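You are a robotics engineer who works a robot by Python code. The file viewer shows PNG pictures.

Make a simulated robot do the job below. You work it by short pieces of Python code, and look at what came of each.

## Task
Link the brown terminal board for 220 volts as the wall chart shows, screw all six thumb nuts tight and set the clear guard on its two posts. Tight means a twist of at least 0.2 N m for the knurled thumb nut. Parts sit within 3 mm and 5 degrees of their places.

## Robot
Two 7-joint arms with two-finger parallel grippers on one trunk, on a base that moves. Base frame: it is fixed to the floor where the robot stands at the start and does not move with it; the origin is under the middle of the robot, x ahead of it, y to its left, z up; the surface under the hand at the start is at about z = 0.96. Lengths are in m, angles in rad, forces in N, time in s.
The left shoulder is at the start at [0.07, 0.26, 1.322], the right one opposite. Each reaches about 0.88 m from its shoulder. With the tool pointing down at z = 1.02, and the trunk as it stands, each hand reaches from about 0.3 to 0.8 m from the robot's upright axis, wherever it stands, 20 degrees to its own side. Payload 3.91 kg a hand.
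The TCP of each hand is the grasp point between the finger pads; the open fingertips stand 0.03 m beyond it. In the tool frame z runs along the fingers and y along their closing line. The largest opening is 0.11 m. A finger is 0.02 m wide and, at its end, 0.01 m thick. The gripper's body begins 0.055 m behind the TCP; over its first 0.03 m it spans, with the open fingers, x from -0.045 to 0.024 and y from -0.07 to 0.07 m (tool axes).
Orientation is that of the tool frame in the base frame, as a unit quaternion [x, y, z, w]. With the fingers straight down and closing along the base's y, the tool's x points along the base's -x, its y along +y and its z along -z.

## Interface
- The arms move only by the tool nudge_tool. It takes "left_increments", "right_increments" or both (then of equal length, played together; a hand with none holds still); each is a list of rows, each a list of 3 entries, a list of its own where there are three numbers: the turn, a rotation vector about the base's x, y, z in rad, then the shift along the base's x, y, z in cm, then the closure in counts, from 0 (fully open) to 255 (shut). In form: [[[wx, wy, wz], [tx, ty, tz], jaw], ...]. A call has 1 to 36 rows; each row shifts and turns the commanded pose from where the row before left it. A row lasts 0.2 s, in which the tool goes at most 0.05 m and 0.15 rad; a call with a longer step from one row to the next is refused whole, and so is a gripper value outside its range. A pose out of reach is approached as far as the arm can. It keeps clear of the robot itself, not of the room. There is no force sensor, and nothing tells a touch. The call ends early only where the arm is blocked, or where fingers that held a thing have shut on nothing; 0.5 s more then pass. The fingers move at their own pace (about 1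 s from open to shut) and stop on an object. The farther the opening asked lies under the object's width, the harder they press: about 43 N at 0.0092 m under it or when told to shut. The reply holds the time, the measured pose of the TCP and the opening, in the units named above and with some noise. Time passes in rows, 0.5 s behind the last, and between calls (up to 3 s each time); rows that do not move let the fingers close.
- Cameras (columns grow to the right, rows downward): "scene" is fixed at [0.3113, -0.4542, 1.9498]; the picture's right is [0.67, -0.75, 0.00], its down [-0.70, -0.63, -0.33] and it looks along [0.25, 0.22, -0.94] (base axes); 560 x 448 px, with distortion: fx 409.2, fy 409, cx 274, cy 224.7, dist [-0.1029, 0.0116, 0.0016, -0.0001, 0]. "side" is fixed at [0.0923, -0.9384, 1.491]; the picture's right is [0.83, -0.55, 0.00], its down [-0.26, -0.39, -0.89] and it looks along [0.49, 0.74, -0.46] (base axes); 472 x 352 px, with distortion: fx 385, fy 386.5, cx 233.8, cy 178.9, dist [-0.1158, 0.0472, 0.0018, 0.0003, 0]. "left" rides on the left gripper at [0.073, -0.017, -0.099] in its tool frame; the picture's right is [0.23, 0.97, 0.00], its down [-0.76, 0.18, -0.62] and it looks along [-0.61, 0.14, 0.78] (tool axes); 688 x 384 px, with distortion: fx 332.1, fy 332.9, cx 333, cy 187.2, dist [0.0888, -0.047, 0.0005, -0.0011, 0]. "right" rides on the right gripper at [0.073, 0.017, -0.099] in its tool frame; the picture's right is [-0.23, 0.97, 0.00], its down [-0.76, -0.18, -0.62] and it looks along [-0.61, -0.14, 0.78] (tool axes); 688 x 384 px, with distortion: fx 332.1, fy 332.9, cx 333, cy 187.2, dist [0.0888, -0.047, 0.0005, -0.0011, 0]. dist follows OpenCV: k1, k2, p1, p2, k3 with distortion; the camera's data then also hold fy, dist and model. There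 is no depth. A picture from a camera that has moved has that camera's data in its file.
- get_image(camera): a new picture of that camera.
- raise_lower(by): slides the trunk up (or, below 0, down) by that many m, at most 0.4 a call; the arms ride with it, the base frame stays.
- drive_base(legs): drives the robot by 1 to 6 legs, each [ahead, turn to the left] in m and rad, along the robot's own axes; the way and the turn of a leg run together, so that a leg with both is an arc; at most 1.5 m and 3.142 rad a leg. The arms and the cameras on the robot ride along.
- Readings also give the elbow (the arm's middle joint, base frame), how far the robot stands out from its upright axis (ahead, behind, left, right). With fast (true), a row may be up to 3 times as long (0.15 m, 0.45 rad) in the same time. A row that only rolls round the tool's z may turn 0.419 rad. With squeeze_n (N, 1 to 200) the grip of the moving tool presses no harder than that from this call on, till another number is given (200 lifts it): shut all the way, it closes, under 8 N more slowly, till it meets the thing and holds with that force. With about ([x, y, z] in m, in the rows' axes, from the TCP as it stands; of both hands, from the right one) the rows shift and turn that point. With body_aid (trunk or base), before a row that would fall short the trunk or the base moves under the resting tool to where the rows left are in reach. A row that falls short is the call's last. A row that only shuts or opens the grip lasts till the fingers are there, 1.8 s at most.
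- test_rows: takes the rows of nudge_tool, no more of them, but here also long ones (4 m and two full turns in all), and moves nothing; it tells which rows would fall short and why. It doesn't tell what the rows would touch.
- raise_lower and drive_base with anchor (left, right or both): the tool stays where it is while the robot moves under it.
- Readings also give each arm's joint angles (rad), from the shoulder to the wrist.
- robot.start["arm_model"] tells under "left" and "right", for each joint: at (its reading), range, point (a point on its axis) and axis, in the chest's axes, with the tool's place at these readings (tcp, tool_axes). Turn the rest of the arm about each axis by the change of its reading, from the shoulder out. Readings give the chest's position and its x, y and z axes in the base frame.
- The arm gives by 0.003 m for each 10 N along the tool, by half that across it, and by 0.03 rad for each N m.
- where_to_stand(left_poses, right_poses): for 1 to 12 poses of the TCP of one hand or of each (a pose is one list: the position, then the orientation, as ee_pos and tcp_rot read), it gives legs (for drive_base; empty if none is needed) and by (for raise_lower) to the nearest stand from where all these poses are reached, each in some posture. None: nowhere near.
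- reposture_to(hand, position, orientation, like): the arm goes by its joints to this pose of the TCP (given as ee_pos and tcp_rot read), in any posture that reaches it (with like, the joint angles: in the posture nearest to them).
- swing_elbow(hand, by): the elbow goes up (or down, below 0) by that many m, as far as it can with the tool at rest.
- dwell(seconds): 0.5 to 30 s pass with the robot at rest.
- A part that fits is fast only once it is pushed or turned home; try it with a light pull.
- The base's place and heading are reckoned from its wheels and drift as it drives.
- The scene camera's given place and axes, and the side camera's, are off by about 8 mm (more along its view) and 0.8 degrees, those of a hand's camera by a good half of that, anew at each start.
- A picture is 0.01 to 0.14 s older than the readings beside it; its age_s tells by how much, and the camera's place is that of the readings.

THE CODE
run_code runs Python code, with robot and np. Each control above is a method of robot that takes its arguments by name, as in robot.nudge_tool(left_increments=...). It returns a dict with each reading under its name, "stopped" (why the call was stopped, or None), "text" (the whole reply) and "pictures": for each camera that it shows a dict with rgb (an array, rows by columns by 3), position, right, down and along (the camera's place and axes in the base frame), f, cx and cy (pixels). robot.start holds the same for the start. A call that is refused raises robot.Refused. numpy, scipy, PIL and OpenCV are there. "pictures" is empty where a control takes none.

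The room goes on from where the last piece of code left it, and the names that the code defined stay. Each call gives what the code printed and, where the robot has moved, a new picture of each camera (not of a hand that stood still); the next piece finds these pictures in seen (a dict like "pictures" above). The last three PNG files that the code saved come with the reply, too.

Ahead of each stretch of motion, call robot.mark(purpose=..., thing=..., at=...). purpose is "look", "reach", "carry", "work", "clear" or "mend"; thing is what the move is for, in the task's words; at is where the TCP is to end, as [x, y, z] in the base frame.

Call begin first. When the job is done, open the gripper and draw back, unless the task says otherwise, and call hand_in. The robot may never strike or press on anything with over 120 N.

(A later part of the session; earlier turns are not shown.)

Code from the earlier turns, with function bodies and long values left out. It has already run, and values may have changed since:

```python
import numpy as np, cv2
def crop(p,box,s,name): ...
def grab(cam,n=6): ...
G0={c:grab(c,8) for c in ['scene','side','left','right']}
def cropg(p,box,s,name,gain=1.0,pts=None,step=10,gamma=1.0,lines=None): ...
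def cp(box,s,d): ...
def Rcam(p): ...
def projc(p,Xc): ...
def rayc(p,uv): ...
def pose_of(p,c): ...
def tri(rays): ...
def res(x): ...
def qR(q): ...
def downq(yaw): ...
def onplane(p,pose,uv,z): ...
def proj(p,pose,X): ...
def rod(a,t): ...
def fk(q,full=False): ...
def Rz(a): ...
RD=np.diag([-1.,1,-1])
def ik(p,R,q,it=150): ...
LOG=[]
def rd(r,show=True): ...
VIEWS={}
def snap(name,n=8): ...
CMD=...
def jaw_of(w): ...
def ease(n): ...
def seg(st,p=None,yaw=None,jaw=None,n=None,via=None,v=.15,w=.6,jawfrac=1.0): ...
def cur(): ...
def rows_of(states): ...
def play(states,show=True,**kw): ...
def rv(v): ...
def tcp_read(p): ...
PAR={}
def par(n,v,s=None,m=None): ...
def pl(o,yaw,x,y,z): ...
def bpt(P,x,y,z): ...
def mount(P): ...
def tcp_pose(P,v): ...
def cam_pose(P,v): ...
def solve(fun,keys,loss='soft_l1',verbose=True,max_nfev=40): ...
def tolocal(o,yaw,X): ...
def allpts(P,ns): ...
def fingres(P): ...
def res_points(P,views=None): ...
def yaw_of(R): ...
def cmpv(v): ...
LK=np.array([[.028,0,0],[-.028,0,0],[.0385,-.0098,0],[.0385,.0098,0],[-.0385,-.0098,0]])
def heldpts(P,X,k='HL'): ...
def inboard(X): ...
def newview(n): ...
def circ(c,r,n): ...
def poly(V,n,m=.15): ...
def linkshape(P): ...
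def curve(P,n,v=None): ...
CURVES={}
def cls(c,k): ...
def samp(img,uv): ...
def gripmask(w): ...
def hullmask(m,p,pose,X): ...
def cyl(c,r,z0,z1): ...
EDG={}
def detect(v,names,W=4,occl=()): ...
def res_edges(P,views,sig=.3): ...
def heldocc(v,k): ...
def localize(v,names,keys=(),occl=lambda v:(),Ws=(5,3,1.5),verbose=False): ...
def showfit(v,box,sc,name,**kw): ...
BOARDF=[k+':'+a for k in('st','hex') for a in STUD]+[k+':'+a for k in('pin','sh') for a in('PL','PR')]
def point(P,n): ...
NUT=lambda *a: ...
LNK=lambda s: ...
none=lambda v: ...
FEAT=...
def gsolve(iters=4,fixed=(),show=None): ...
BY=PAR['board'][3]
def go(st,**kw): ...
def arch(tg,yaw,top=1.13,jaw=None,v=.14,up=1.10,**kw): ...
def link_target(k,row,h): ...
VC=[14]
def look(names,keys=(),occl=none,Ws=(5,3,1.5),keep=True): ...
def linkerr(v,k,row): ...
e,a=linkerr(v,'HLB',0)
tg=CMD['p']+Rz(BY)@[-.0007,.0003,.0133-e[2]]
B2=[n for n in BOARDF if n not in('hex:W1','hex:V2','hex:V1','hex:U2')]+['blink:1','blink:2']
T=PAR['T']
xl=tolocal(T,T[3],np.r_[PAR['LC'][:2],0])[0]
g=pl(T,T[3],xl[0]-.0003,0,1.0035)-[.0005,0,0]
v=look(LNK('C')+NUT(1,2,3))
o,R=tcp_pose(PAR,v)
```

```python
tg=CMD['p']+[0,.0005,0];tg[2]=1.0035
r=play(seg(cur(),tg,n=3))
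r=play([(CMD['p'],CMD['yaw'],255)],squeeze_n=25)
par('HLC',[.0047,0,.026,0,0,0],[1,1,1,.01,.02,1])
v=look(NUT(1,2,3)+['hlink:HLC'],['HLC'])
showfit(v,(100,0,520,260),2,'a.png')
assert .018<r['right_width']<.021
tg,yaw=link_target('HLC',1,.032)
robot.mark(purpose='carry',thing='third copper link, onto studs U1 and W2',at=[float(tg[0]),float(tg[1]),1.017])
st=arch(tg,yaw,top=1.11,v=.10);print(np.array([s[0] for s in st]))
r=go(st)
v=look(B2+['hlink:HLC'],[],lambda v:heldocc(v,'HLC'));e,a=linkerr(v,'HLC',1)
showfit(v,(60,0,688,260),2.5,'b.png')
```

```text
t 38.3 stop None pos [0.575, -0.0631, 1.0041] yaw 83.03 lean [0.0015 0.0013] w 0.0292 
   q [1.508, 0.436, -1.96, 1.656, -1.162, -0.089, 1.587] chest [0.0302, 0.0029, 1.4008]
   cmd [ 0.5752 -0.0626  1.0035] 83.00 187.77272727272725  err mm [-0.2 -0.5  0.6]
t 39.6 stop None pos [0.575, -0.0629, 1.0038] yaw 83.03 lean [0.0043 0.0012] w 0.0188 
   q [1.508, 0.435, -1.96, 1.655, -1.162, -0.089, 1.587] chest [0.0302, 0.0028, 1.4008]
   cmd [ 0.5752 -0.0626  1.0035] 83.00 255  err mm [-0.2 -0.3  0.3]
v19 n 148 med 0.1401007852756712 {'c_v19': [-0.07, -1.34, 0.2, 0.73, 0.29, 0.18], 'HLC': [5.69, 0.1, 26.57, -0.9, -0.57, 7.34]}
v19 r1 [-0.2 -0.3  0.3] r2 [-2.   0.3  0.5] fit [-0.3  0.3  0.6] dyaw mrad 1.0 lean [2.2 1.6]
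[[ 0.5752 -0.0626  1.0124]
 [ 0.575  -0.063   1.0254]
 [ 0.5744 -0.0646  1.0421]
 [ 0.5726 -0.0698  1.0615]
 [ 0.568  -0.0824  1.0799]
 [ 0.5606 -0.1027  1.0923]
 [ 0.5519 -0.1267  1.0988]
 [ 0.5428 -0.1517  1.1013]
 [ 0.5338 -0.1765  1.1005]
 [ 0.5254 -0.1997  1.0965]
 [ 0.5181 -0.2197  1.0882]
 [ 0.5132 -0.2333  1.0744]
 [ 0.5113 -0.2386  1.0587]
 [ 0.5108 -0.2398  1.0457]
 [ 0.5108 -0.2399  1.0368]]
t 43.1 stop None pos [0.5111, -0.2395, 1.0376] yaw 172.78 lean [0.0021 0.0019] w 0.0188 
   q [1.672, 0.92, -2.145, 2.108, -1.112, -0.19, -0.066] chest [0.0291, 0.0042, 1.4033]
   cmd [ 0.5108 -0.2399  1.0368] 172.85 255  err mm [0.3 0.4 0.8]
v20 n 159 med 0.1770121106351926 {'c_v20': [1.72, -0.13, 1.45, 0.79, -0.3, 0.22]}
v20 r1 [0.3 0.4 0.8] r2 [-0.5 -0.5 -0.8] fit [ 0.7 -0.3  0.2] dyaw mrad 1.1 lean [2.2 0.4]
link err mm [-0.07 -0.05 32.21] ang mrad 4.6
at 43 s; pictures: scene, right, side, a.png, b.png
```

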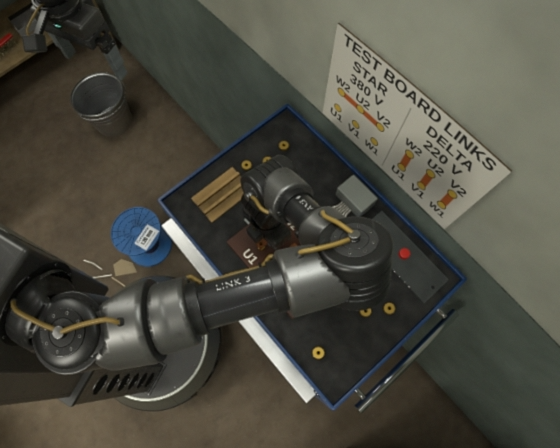

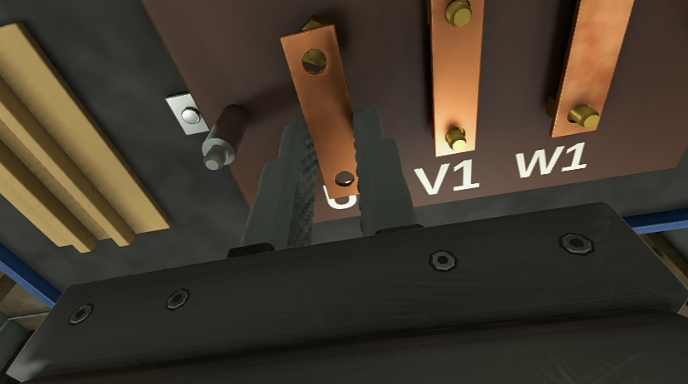

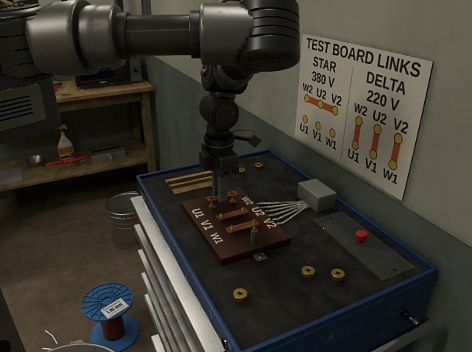

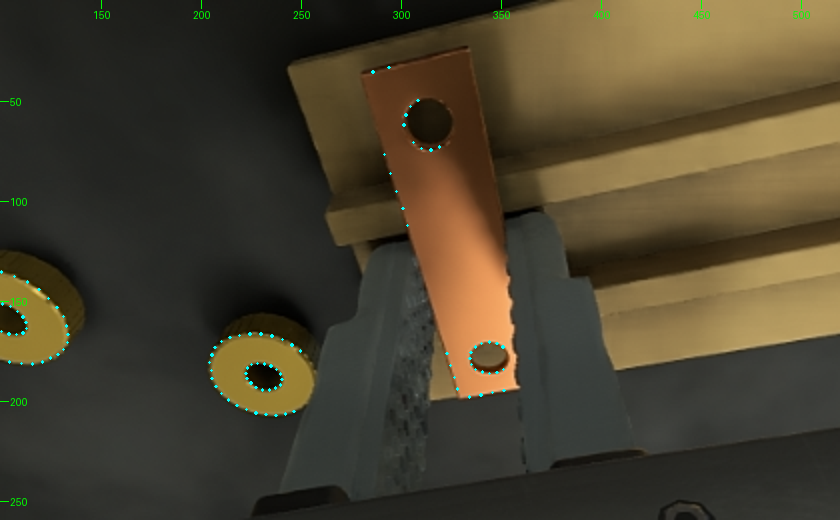

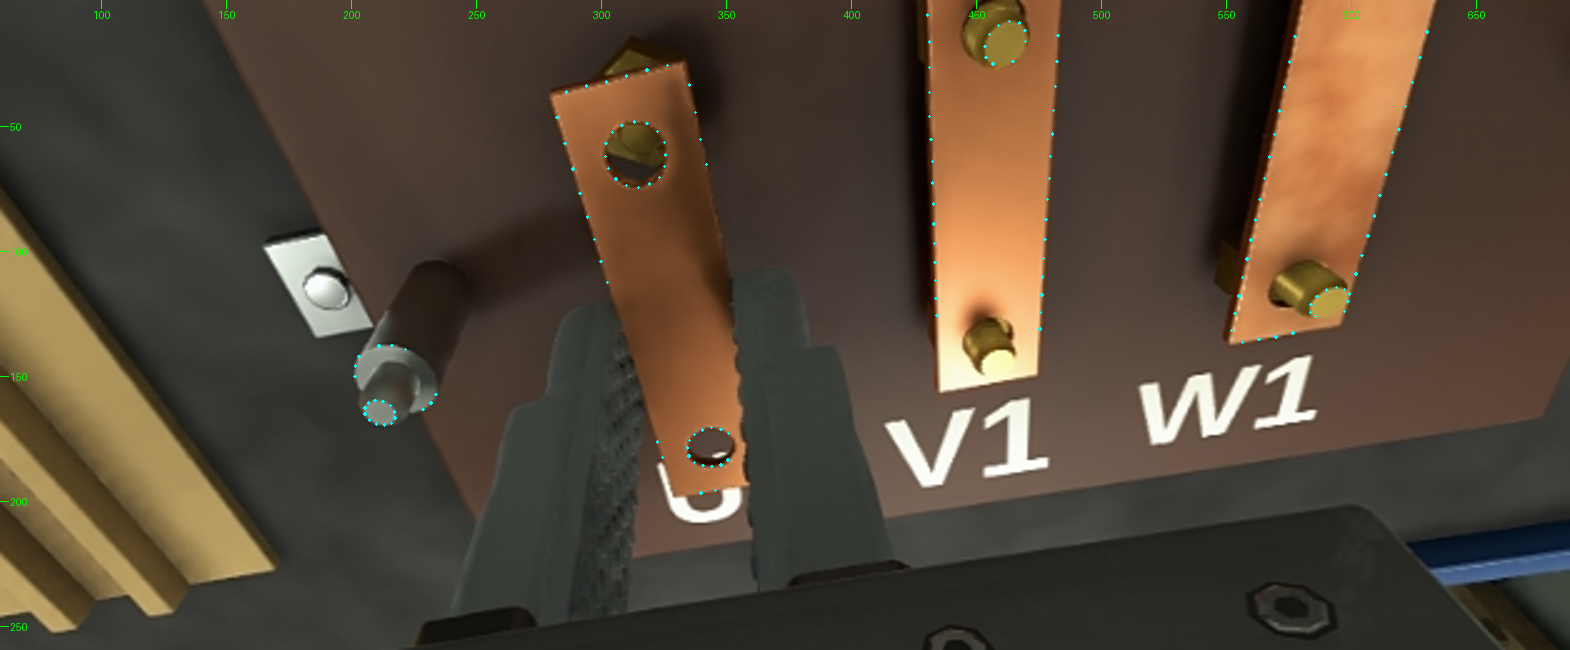

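```python
tg=CMD['p']+[0,0,.013-e[2]]
r=play(seg(cur(),tg,n=5))
B3=[n for n in BOARDF if n[:3]!='hex']+['blink:1','blink:2']
v=look(B3);linkerr(v,'HLC',1)
showfit(v,(140,0,688,240),2.5,'a.png')
```

```text
t 44.4 stop None pos [0.5129, -0.2403, 1.0186] yaw 172.78 lean [0.0021 0.0019] w 0.0188 
   q [1.621, 0.911, -2.147, 2.072, -1.079, -0.22, -0.094] chest [0.029, 0.004, 1.4032]
   cmd [ 0.5108 -0.2399  1.0176] 172.85 255  err mm [ 2.1 -0.4  1. ]
v21 n 126 med 0.15365348823126138 {'c_v21': [2.84, 1.28, -1.01, -1.08, 0.12, 0.46]}
v21 r1 [ 2.1 -0.4  1. ] r2 [ 2.5 -1.1 -0.7] fit [ 1.2 -0.6  0.6] dyaw mrad -3.2 lean [ 1.8 -0.9]
link err mm [ 0.52 -0.24 13.38] ang mrad 0.3
at 44 s; pictures: scene, right, side, a.png
```

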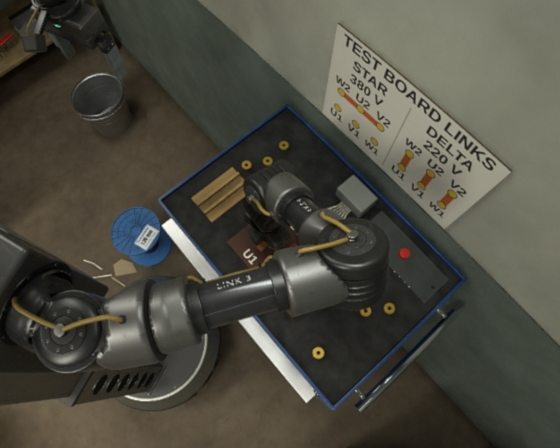

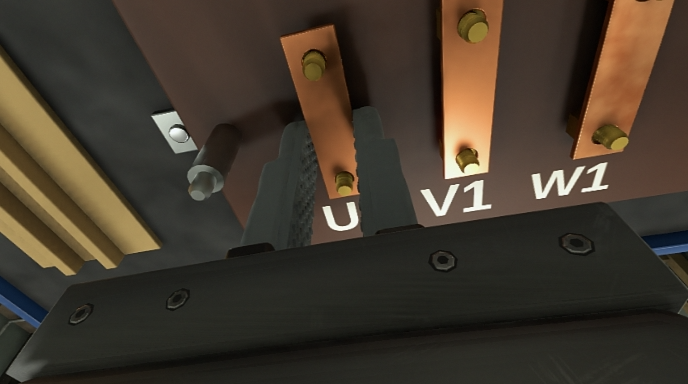

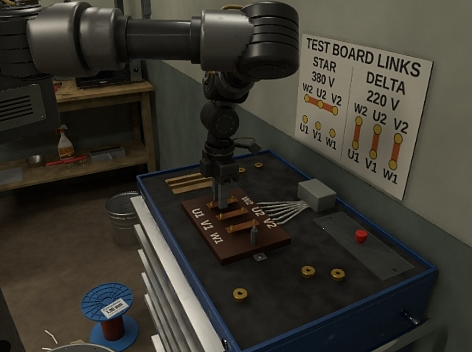

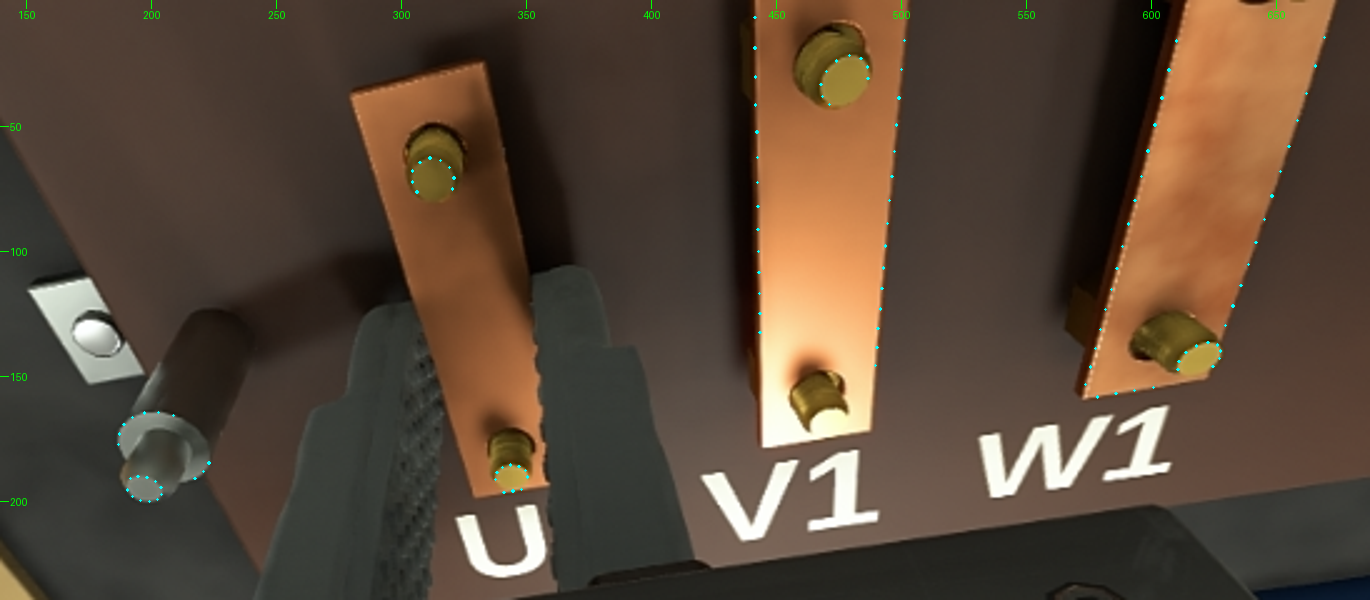

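```python
robot.mark(purpose='clear',thing='third copper link',at=CMD['p'].tolist())
r=play([(CMD['p'],CMD['yaw'],jaw_of(.029))],show=False)
par('BL3',[0,.056,0])
B3=[n for n in BOARDF if n[:3]!='hex']+['blink:1','blink:2','blink:3']
v=look(B3,['BL3'])
gsolve(3,show=['mount','board','zn','N1','N2','N3','N4','N5','N6','hlink','hstud','hhex','BL1','BL2','BL3','zl'])
g=point(PAR,'N1')+[-.0004,0,.0205]
robot.mark(purpose='reach',thing='first thumb nut',at=g.tolist())
st=arch(g,np.radians(200),top=1.10,up=1.09,jaw=jaw_of(.040),v=.12,jawfrac=.7);print(np.array([s[0] for s in st]))
r=go(st)
v=look(NUT(1,2,3))
def nut_in_tool(v,n): o,R=tcp_pose(PAR,v);x=R.T@(point(PAR,n)-o);print('nut in tool mm',(x*1e3).round(2));return x
nut_in_tool(v,'N1')
showfit(v,(140,0,560,260),3.5,'a.png')
```

```text
v22 n 174 med 0.12453361221966086 {'c_v22': [0.72, 0.83, -1.31, -0.43, -0.56, -0.31], 'BL3': [0.1, 56.28, -0.32]}
v22 r1 [0.4 0.  0.8] r2 [1.6 1.  0.1] fit [ 0.6 -0.   0.2] dyaw mrad -3.0 lean [ 0.5 -0.6]
mean abs 0.3944259216912126 5701
mount [ 0.6  -6.74 -2.5   0.63  1.54 -1.35] +- [0.44 0.81 1.   0.14 0.61 0.84]
board [ 509.46 -296.48  978.24 -135.56] +- [0.22 0.19 1.05 1.26]
hstud [21.9] +- [0.14]
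hhex [10.37] +- [0.14]
zl [977.29] +- [1.05]
zn [973.05] +- [1.05]
N1 [634.   -51.02] +- [0.26 0.24]
N2 [680.39 -86.03] +- [0.27 0.24]
N3 [746.02 -86.82] +- [0.34 0.29]
N4 [ 537.58 -527.7 ] +- [0.48 0.36]
N5 [ 580.05 -567.54] +- [0.53 0.41]
N6 [ 388.94 -504.76] +- [0.49 0.36]
BL1 [ -0.68 -55.59  -1.06] +- [0.04 0.06 0.72]
hlink [13.1] +- [0.15]
BL2 [ 0.4  -0.61 -0.78] +- [0.07 0.02 0.96]
BL3 [ 0.14 56.23 -0.86] +- [0.07 0.07 1.62]
[[ 0.5109 -0.2397  1.0286]
 [ 0.5119 -0.2381  1.0448]
 [ 0.5167 -0.2309  1.0638]
 [ 0.5277 -0.2139  1.0787]
 [ 0.5427 -0.1908  1.0869]
 [ 0.5595 -0.1649  1.0905]
 [ 0.5772 -0.1378  1.0907]
 [ 0.5947 -0.1109  1.0872]
 [ 0.611  -0.0858  1.0789]
 [ 0.624  -0.0658  1.0633]
 [ 0.6309 -0.0552  1.0415]
 [ 0.6331 -0.0519  1.0208]
 [ 0.6335 -0.0511  1.0046]
 [ 0.6336 -0.051   0.9935]]
t 48.5 stop None pos [0.6348, -0.0503, 1.0038] yaw -160.30 lean [-0.0106  0.0144] w 0.0397 
   q [1.567, 0.316, -2.119, 1.374, -1.042, 0.087, -0.576] chest [0.0263, 0.0029, 1.4032]
   cmd [ 0.6336 -0.051   0.9935] 200.00 162.27272727272728  err mm [ 1.2  0.7 10.3]
v23 n 36 med 0.36990315632025744 {'c_v23': [-0.09, -0.11, 0.07, 0.13, 1.02, 1.43]}
v23 r1 [ 1.2  0.7 10.3] r2 [ 1.2  1.4 10.5] fit [ 1.3  2.1 11.8] dyaw mrad -5.2 lean [-9.9 14.9]
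nut in tool mm [-1.71  1.09 32.34]
at 48 s; pictures: scene, right, left, side, a.png
```

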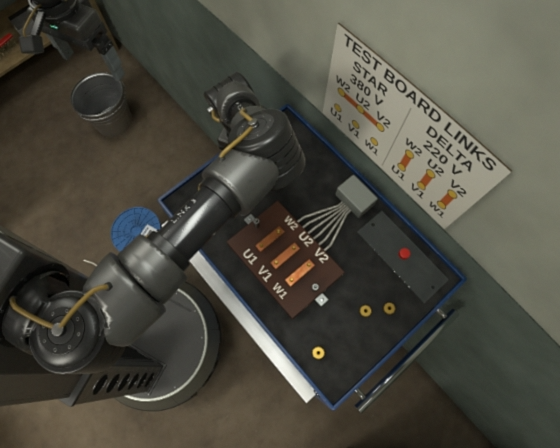

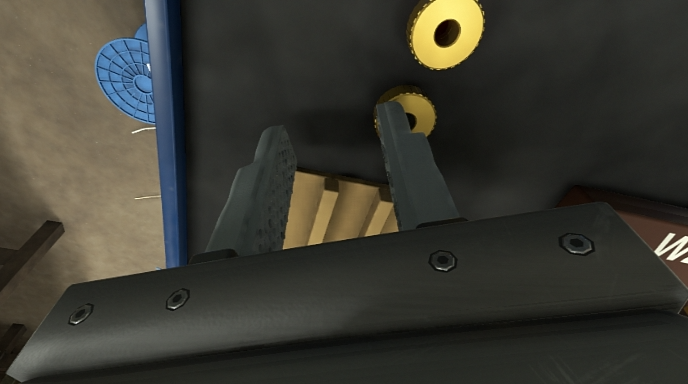

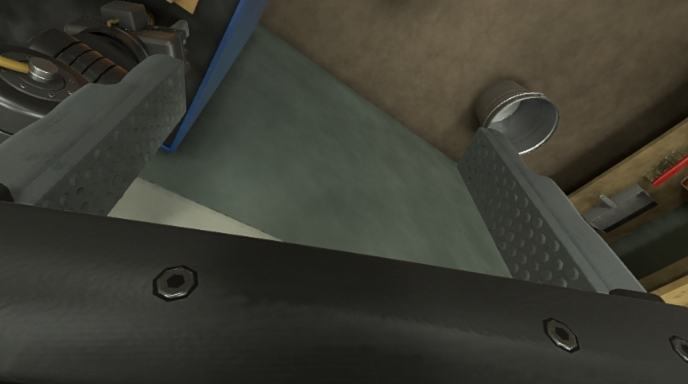

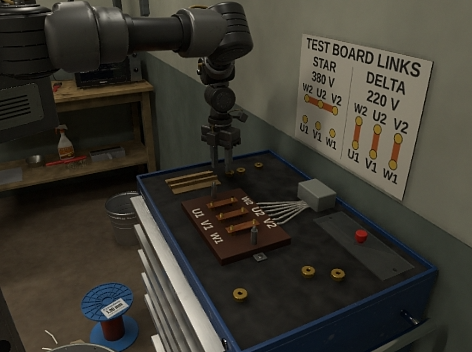

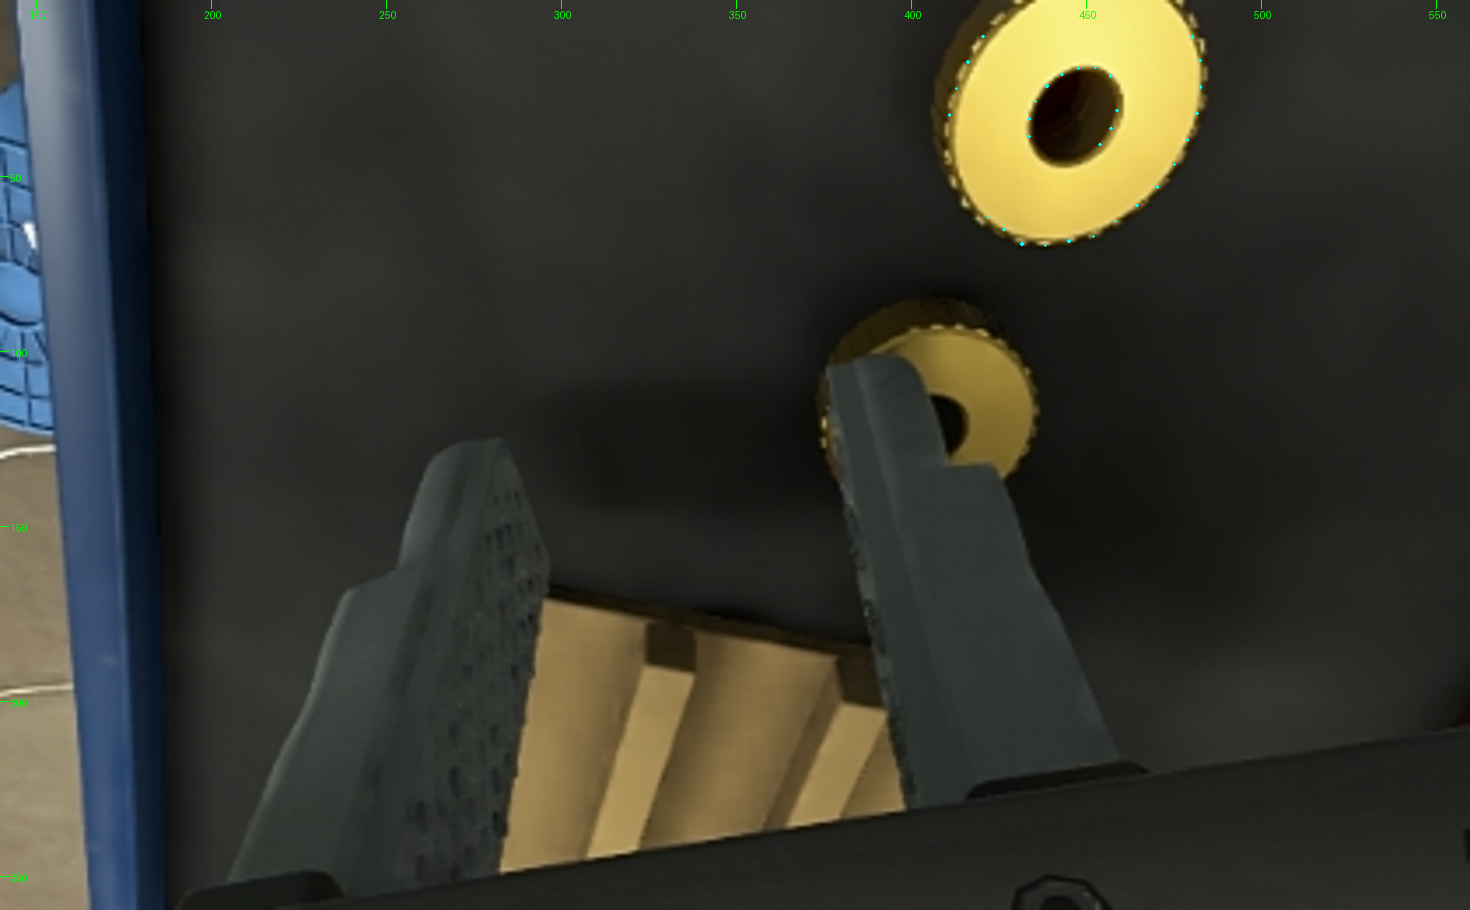

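```python
EDG.pop('v23',None)
tg=CMD['p'].copy();tg[2]=1.014
robot.mark(purpose='mend',thing='first thumb nut',at=tg.tolist())
r=play(seg(cur(),tg,n=4))
v=look(NUT(2,3))
showfit(v,(200,0,560,220),4,'a.png')
print(r['text'])
sd=grab('side');cropg(sd,(190,130,290,200),12,'c.png',gain=2)
```

```text
t 49.5 stop None pos [0.6317, -0.0506, 1.0146] yaw -160.30 lean [ 0.0023 -0.0016] w 0.039 
   q [1.587, 0.339, -2.103, 1.414, -1.051, 0.096, -0.567] chest [0.0286, 0.0034, 1.4023]
   cmd [ 0.6336 -0.051   1.014 ] 200.00 162.27272727272728  err mm [-1.9  0.4  0.6]
v24 n 35 med 0.2866051555412431 {'c_v24': [-0.05, -0.09, 0.04, -0.12, 0.56, 1.34]}
v24 r1 [-1.9  0.4  0.6] r2 [-0.6  0.1  0.4] fit [-1.4  0.8  1.8] dyaw mrad -4.8 lean [ 1.5 -1.3]
t: 49.5
left_ee_pos: [0.4681, 0.1302, 1.4107]
left_tcp_rot: [-0.126, 0.992, 0.0, 0.0]
left_width: 0.1101
left_joint angles: [2.52, -0.014, -2.056, 1.644, -0.983, 0.911, -3.012]
left_elbow: [0.2646, 0.299, 1.7016]
right_ee_pos: [0.6317, -0.0506, 1.0146]
right_tcp_rot: [0.985, 0.171, -0.001, -0.001]
right_width: 0.039
right_joint angles: [1.587, 0.339, -2.103, 1.414, -1.051, 0.096, -0.567]
right_elbow: [0.544, -0.237, 1.3919]
right joints allow a turn about the tool's z of: [3.665, -2.618]
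trunk travel left (down, up): [-0.912, 0.028]
robot x, y, heading: [0.0283, 0.0038, 0.25]
stands out: [0.672, 0.284, 0.327, 0.443]
chest position: [0.0286, 0.0034, 1.4023]
chest axes: [[0.9684, 0.2495, 0.0004], [-0.2495, 0.9684, -0.0002], [-0.0004, 0.0001, 1.0]]
at 50 s; pictures: scene, right, side, a.png, c.png
```

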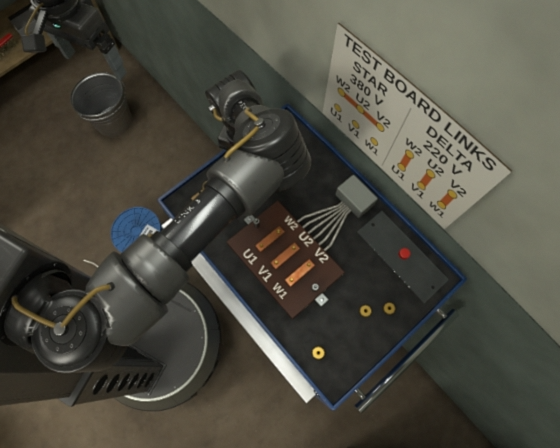

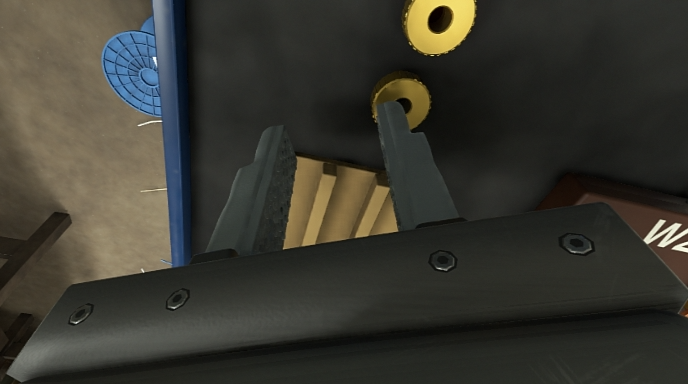

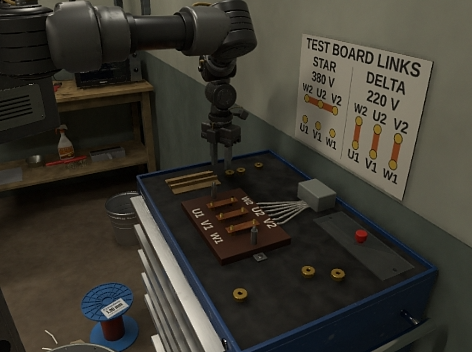

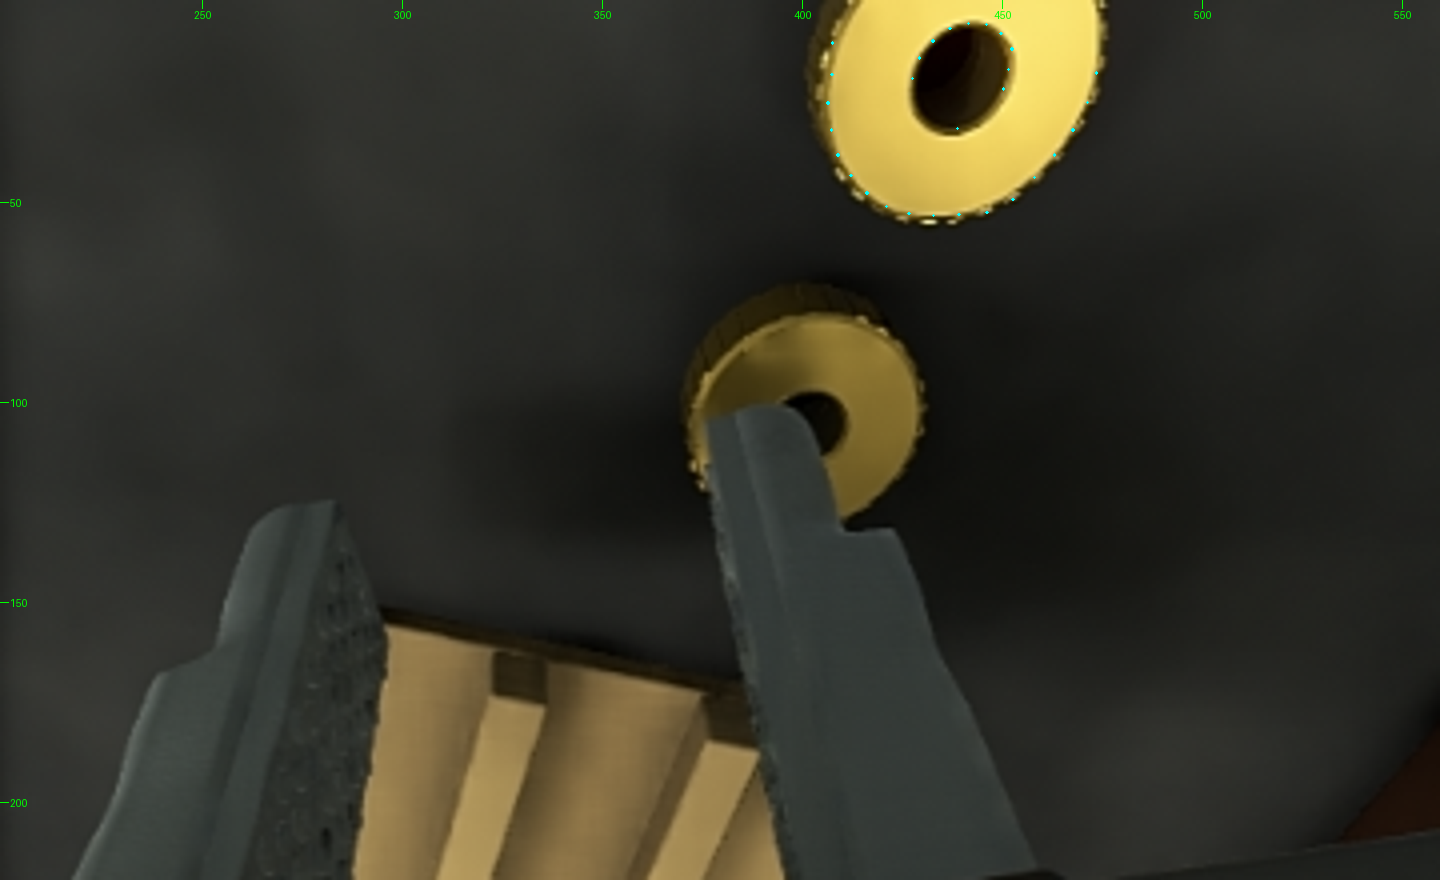

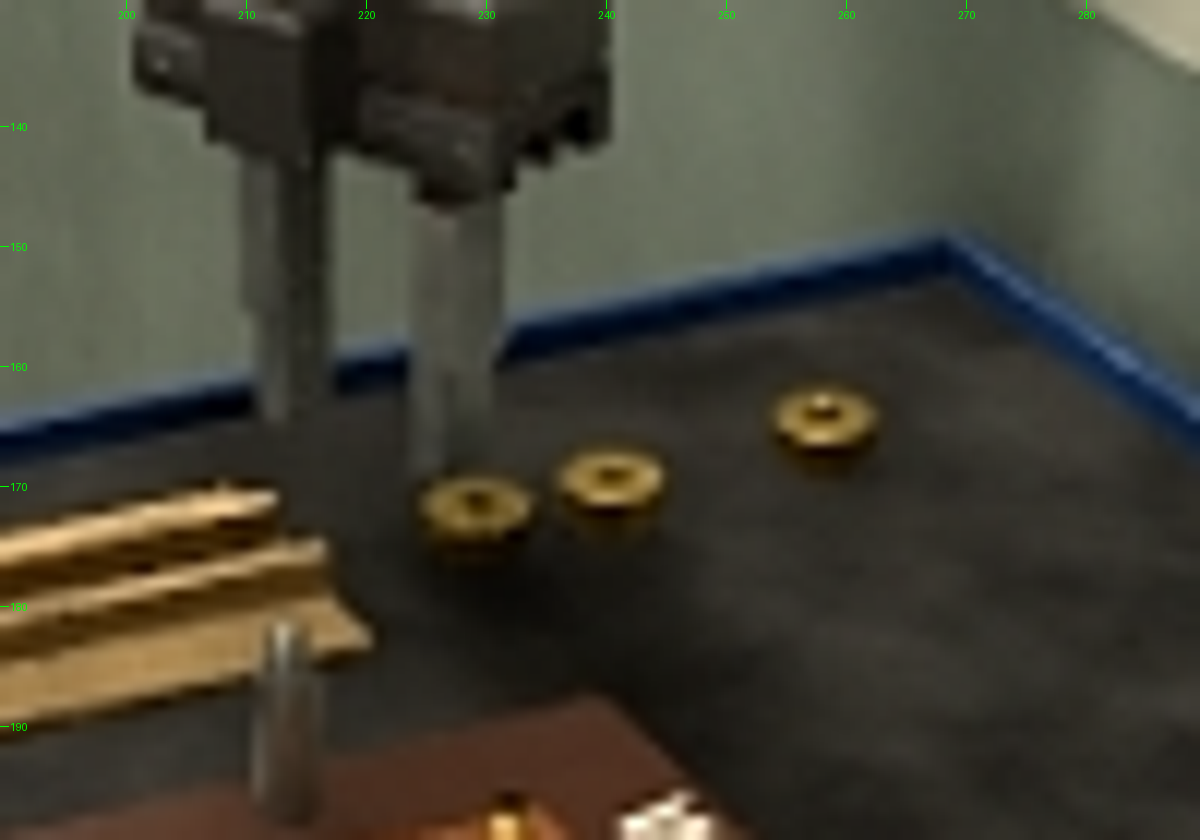

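```python
EDG.pop(v,None)
PAR['c_'+v]=np.zeros(6)
x=onplane(VIEWS[v],cam_pose(PAR,v),[[402.2,105.3]],PAR['zn'][0])[0];par('N7',x[:2])
localize(v,NUT(2,7),['N7']);EDG.pop(v,None)
print(onplane(G0['side'],cam_pose(PAR,'side'),[[190+477/12-.5,130+501/12-.5]],PAR['zn'][0]))
g=point(PAR,'N7')+[-.0004,0,.0205]
robot.mark(purpose='reach',thing='first thumb nut',at=g.tolist())
r=go(seg(cur(),[g[0],g[1],1.011],yaw=np.radians(185),via=[[g[0],g[1],1.018]],n=4))
v=look(NUT(2,7));nut_in_tool(v,'N7')
showfit(v,(200,0,560,220),4,'a.png')
```

```text
v24 n 58 med 0.3117321704044251 {'c_v24': [-0.1, -0.01, 0.06, 0.01, 0.7, 1.95], 'N7': [643.35, -79.97]}
[[ 0.6448 -0.0794  0.973 ]]
t 50.8 stop None pos [0.6425, -0.0809, 1.011] yaw -174.73 lean [ 0.0041 -0.0018] w 0.039 
   q [1.564, 0.408, -2.068, 1.401, -1.075, 0.079, -0.394] chest [0.0283, 0.004, 1.4031]
   cmd [ 0.6429 -0.08    1.011 ] 185.00 162.27272727272728  err mm [-0.4 -0.9  0. ]
v25 n 99 med 0.3205218517019171 {'c_v25': [-0.01, 0.01, -0.23, 1.09, -0.47, 2.41]}
v25 r1 [-0.4 -0.9  0. ] r2 [ 0.7  0.5 -0.4] fit [ 1.2 -0.7  2.2] dyaw mrad 4.0 lean [ 3.6 -1.8]
nut in tool mm [-0.61 -0.69 40.14]
at 51 s; pictures: scene, right, side, a.png
```

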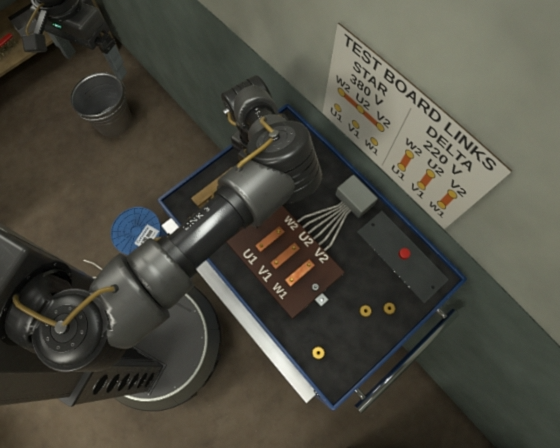

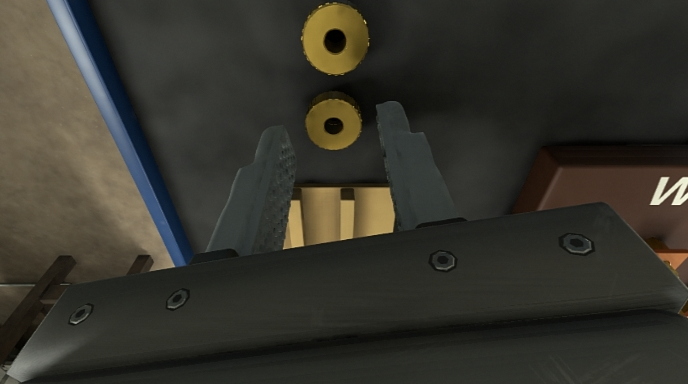

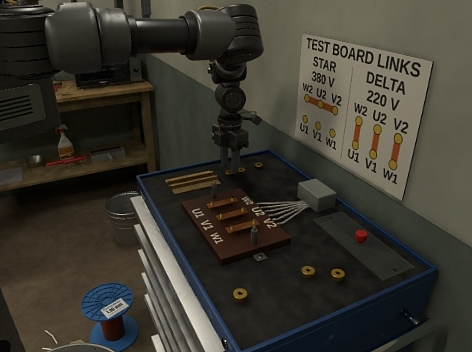

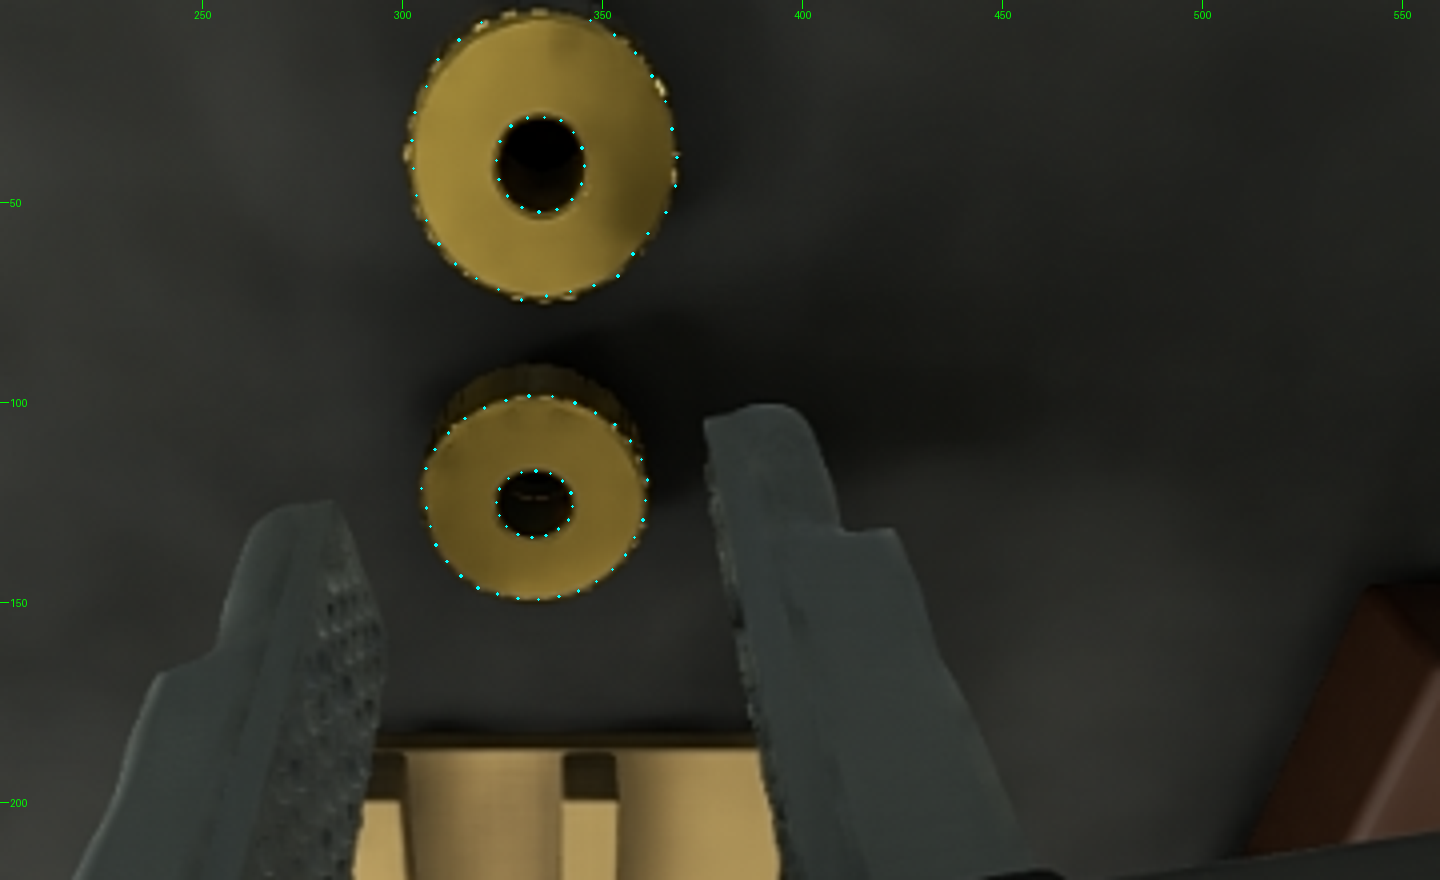

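```python
par('rn2',[.0129,.00435])
def c_nnut(P,a,v): return circ(point(P,a),P['rn2'][0],40)
def c_nnuth(P,a,v): X,N=circ(point(P,a),P['rn2'][1],24);return X,-N
def c_hnut(P,a,v,i=0,n=40):
    o,R=tcp_pose(P,v);X,N=circ(P[a][:3],P['rn2'][i],n);return o+X@R.T,N@R.T*(1-2*i)
CURVES.update(nnut=c_nnut,nnuth=c_nnuth,hnut=c_hnut,hnuth=lambda P,a,v:c_hnut(P,a,v,1,24))
_cls=cls
def cls(c,k):
    if 'nut' in k:
        r,g,b=c[...,0]+1e-3,c[...,1],c[...,2];return (r>50)&(g/r>.72)&(b/r<.68)
    return _cls(c,k)
NN=lambda *a:[k+':N%d'%i for i in a for k in('nnut','nnuth')]
FEAT[v]=(NN(2,7),none);localize(v,NN(2,7),['N7','rn2']);x=nut_in_tool(v,'N7')
tg=CMD['p']+(Rz(CMD['yaw'])@RD@x)*[.7,.7,0];tg[2]=PAR['zn'][0]+.0205
r=play(seg(cur(),tg,via=[tg+[0,0,.012]],n=4))
v=look(NN(2,7));x=nut_in_tool(v,'N7')
showfit(v,(200,0,560,220),3,'a.png')
if abs(x[0])<.0012 and abs(x[1])<.002 and x[2]<.023:
    r=play([(CMD['p'],CMD['yaw'],255)],squeeze_n=25)
    par('H1',[x[0],0,x[2]],[1,1,.0002])
    v=look(NN(2)+['hnut:H1','hnuth:H1'],['H1'])
    showfit(v,(260,80,420,200),9,'b.png')
```

```text
v25 n 130 med 0.23137882858105926 {'c_v25': [-0.01, 0.08, -0.03, 0.52, -0.43, -0.12], 'N7': [644.18, -80.27], 'rn2': [12.99, 4.38]}
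nut in tool mm [ 0.75 -0.23 37.61]
t 51.8 stop None pos [0.6435, -0.0796, 0.9935] yaw -174.73 lean [ 0.0041 -0.0018] w 0.039 
   q [1.532, 0.394, -2.075, 1.367, -1.052, 0.07, -0.412] chest [0.0284, 0.0037, 1.4031]
   cmd [ 0.6435 -0.0798  0.9935] 185.00 162.27272727272728  err mm [ 0.   0.2 -0. ]
v26 n 131 med 0.23611421074476635 {'c_v26': [0.14, 0.46, 0.16, -0.97, 0.13, -0.1]}
v26 r1 [ 0.   0.2 -0. ] r2 [ 2.  -0.4  0.6] fit [0.1 0.  0.2] dyaw mrad 4.9 lean [ 3.7 -2.1]
nut in tool mm [ 0.68  0.62 20.65]
t 52.9 stop None pos [0.6434, -0.0808, 0.9934] yaw -175.30 lean [ 0.0021 -0.0019] w 0.0249 
   q [1.531, 0.398, -2.073, 1.367, -1.052, 0.068, -0.405] chest [0.0283, 0.0038, 1.4031]
   cmd [ 0.6435 -0.0798  0.9935] 185.00 255  err mm [-0.1 -1.  -0.1]
v27 n 119 med 0.16511409341161373 {'c_v27': [0.15, -0.02, -0.0, -0.11, 0.01, -0.16], 'H1': [0.73, -0.06, 20.46]}
v27 r1 [-0.1 -1.  -0.1] r2 [ 0.  -1.1 -0.8] fit [-0.1 -1.  -0.6] dyaw mrad -4.7 lean [ 3.9 -2.1]
at 53 s; pictures: scene, right, side, a.png, b.png
```

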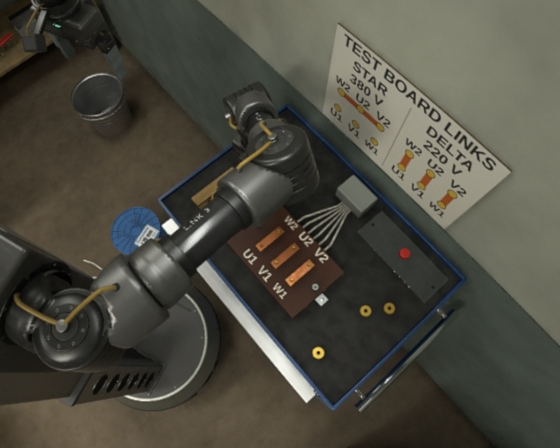

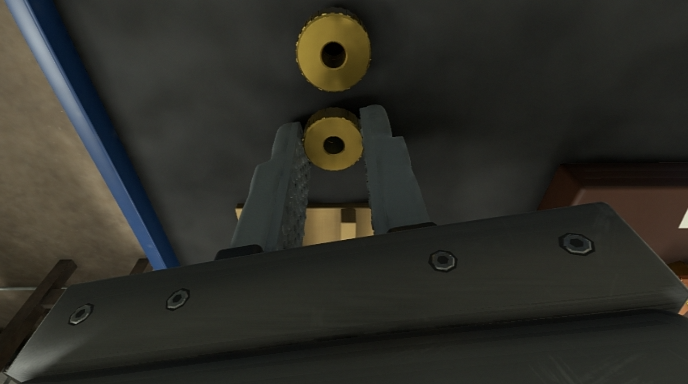

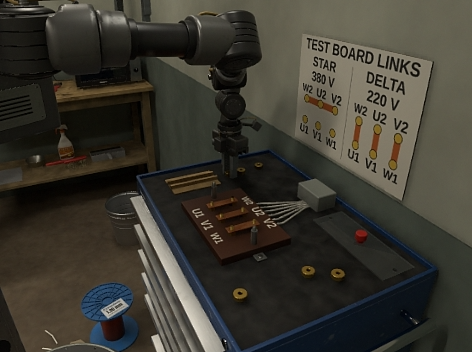

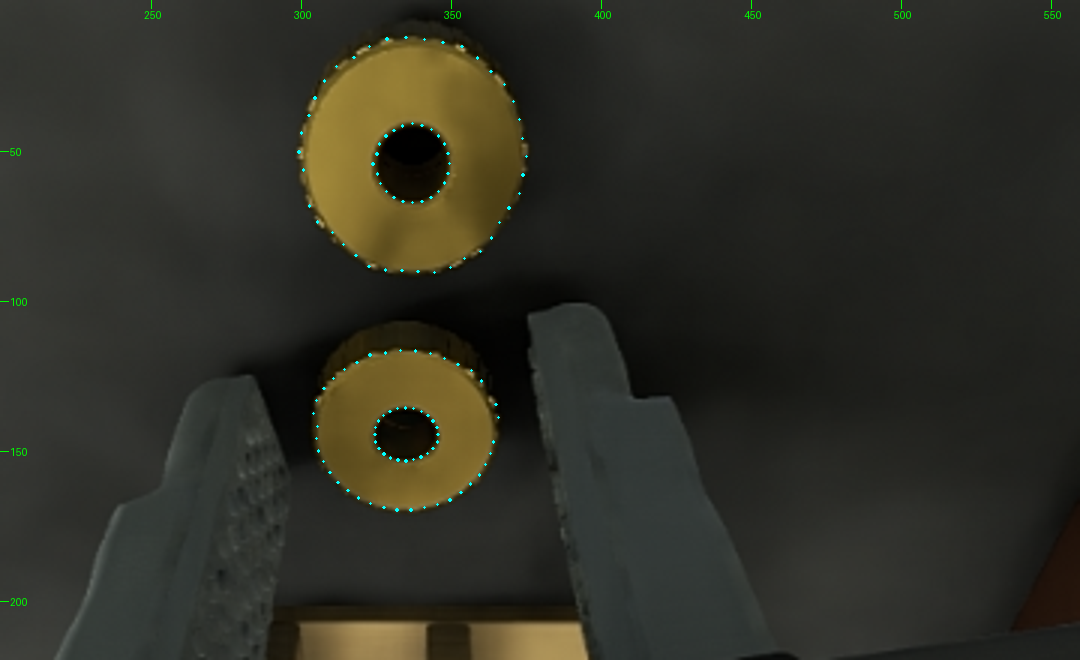

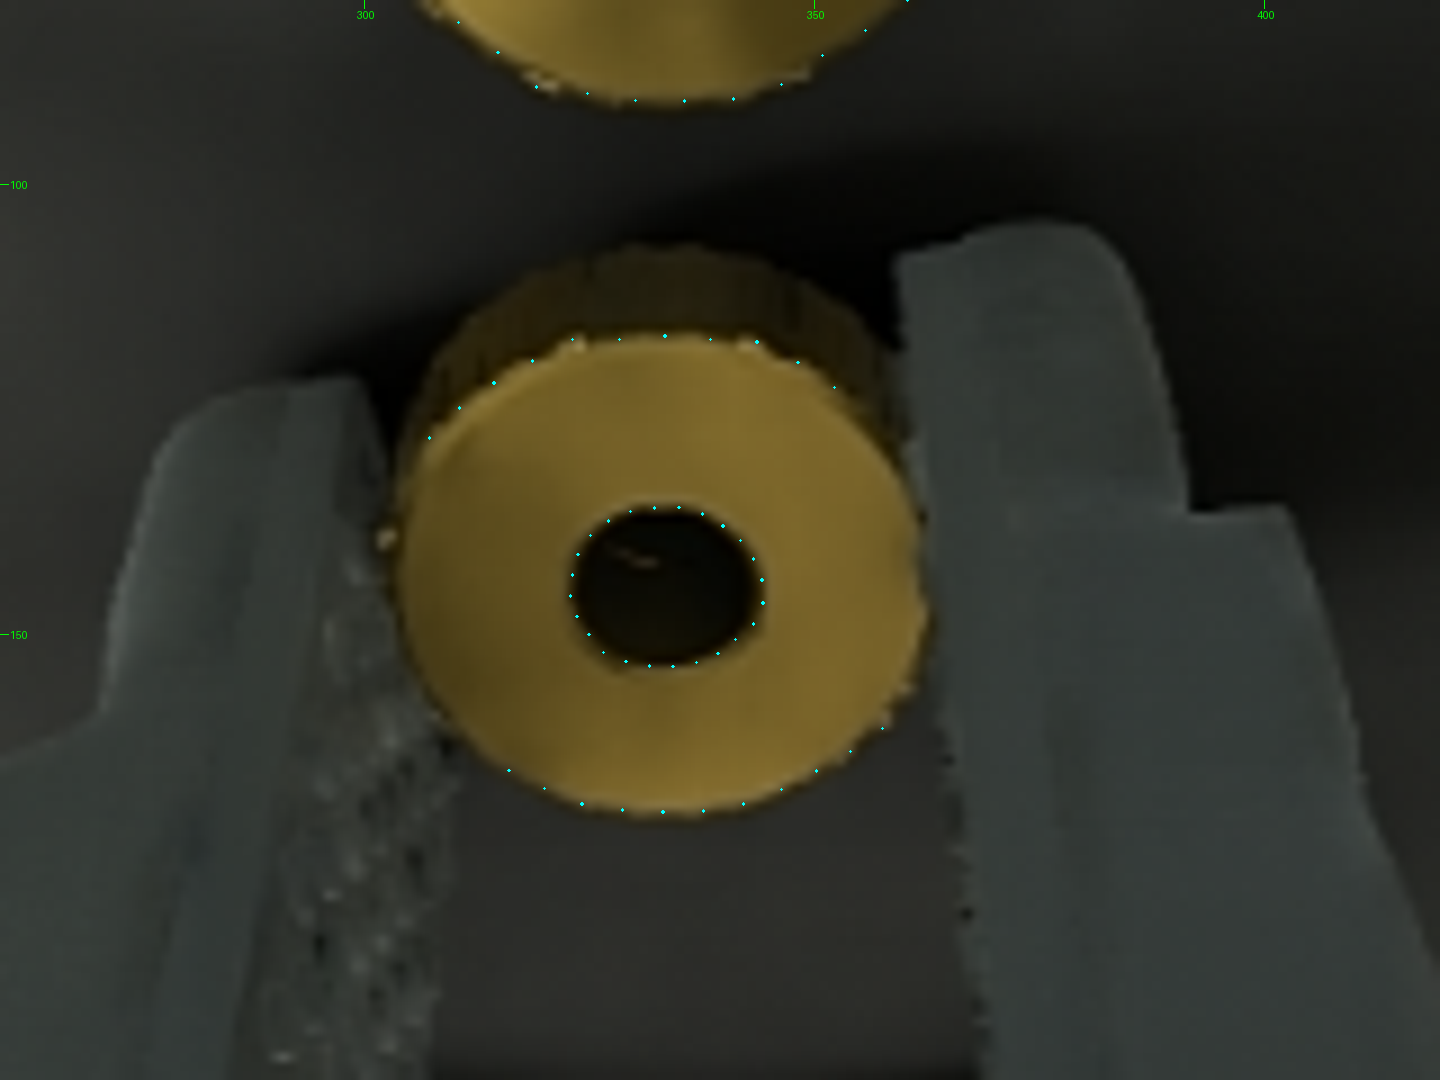

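```python
def yaw_for(p,j7):
    q,e=ik(Rz(-.252)@(np.array(p)-[.029,.004,1.402]),Rz(-.252+np.pi)@RD,[1.5,.8,-1.8,1.5,-1,0,0])
    return np.pi+q[6]-j7
for L in LOG[-22::3]:
    if 'cmd' in L: print(np.degrees(L['cmd'][1]).round(1),np.degrees(yaw_for(L['cmd'][0],L['right_joint angles'][6])).round(1))
NH=.0135
def nut_target(k,stud,gap):
    s=point(PAR,stud)+[0,0,gap+NH];yaw=yaw_for(s+[0,0,.02],-2.8)
    return s-Rz(yaw)@RD@PAR[k][:3]-[.0006,0,0],yaw
def nutocc(k):
    def f(v):
        o,R=tcp_pose(PAR,v);c=o+R@PAR[k][:3];return [(cyl(c,.0135,c[2]-.009,c[2]),lambda n:n.startswith('hnut'))]+doneocc(v)
    return f
DONE=[]
def doneocc(v): return [(cyl(point(PAR,a),.0135,PAR['board'][2]+.017,PAR['board'][2]+.027),lambda n,a=a:n.startswith('hnut') or n.startswith('bnut') and n.endswith(a) or n[:3] in('pin','sh:')) for a in DONE]
def nuterr(v,k,stud):
    o,R=tcp_pose(PAR,v);e=o+R@(PAR[k][:3]+[0,0,NH])-point(PAR,stud);print('nut bottom - stud tip mm',(e*1e3).round(2));return e
tg,yaw=nut_target('H1','W2',.010)
robot.mark(purpose='carry',thing='first thumb nut, onto stud W2',at=(tg-[0,0,.011]).tolist())
st=arch(tg,yaw,top=1.10,up=1.09,v=.10);print(len(st),np.array([s[0] for s in st[::3]]))
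r=go(st)
v=look(B3+['hnut:H1','hnuth:H1'],[],nutocc('H1'));e=nuterr(v,'H1','W2')
showfit(v,(0,0,688,260),2.3,'a.png')
```

```text
172.4 171.1
172.4 170.8
82.5 83.5
172.2 171.0
83.0 84.2
172.8 172.0
200.0 198.1
185.0 183.3
23 [[ 0.6434 -0.0798  0.9987]
 [ 0.6429 -0.0808  1.0243]
 [ 0.6368 -0.0909  1.0606]
 [ 0.6166 -0.1248  1.0853]
 [ 0.591  -0.1678  1.092 ]
 [ 0.5668 -0.2084  1.0885]
 [ 0.549  -0.2382  1.073 ]
 [ 0.5449 -0.2451  1.0493]]
t 57.8 stop None pos [0.5458, -0.2448, 1.0449] yaw -36.62 lean [ 0.0013 -0.0025] w 0.0249 
   q [1.714, 0.904, -2.166, 1.997, -1.093, -0.106, -2.782] chest [0.0289, 0.0033, 1.4031]
   cmd [ 0.5448 -0.2451  1.0441] 323.49 255  err mm [1.  0.3 0.8]
v28 n 221 med 0.22301357877494069 {'c_v28': [-0.48, -0.2, -0.06, -0.76, 0.37, -0.39]}
v28 r1 [1.  0.3 0.8] r2 [0.8 0.2 1.4] fit [0.1 0.6 0.7] dyaw mrad -1.4 lean [ 2. -1.]
nut bottom - stud tip mm [-0.53  0.66 10.72]
at 58 s; pictures: scene, right, side, a.png
```

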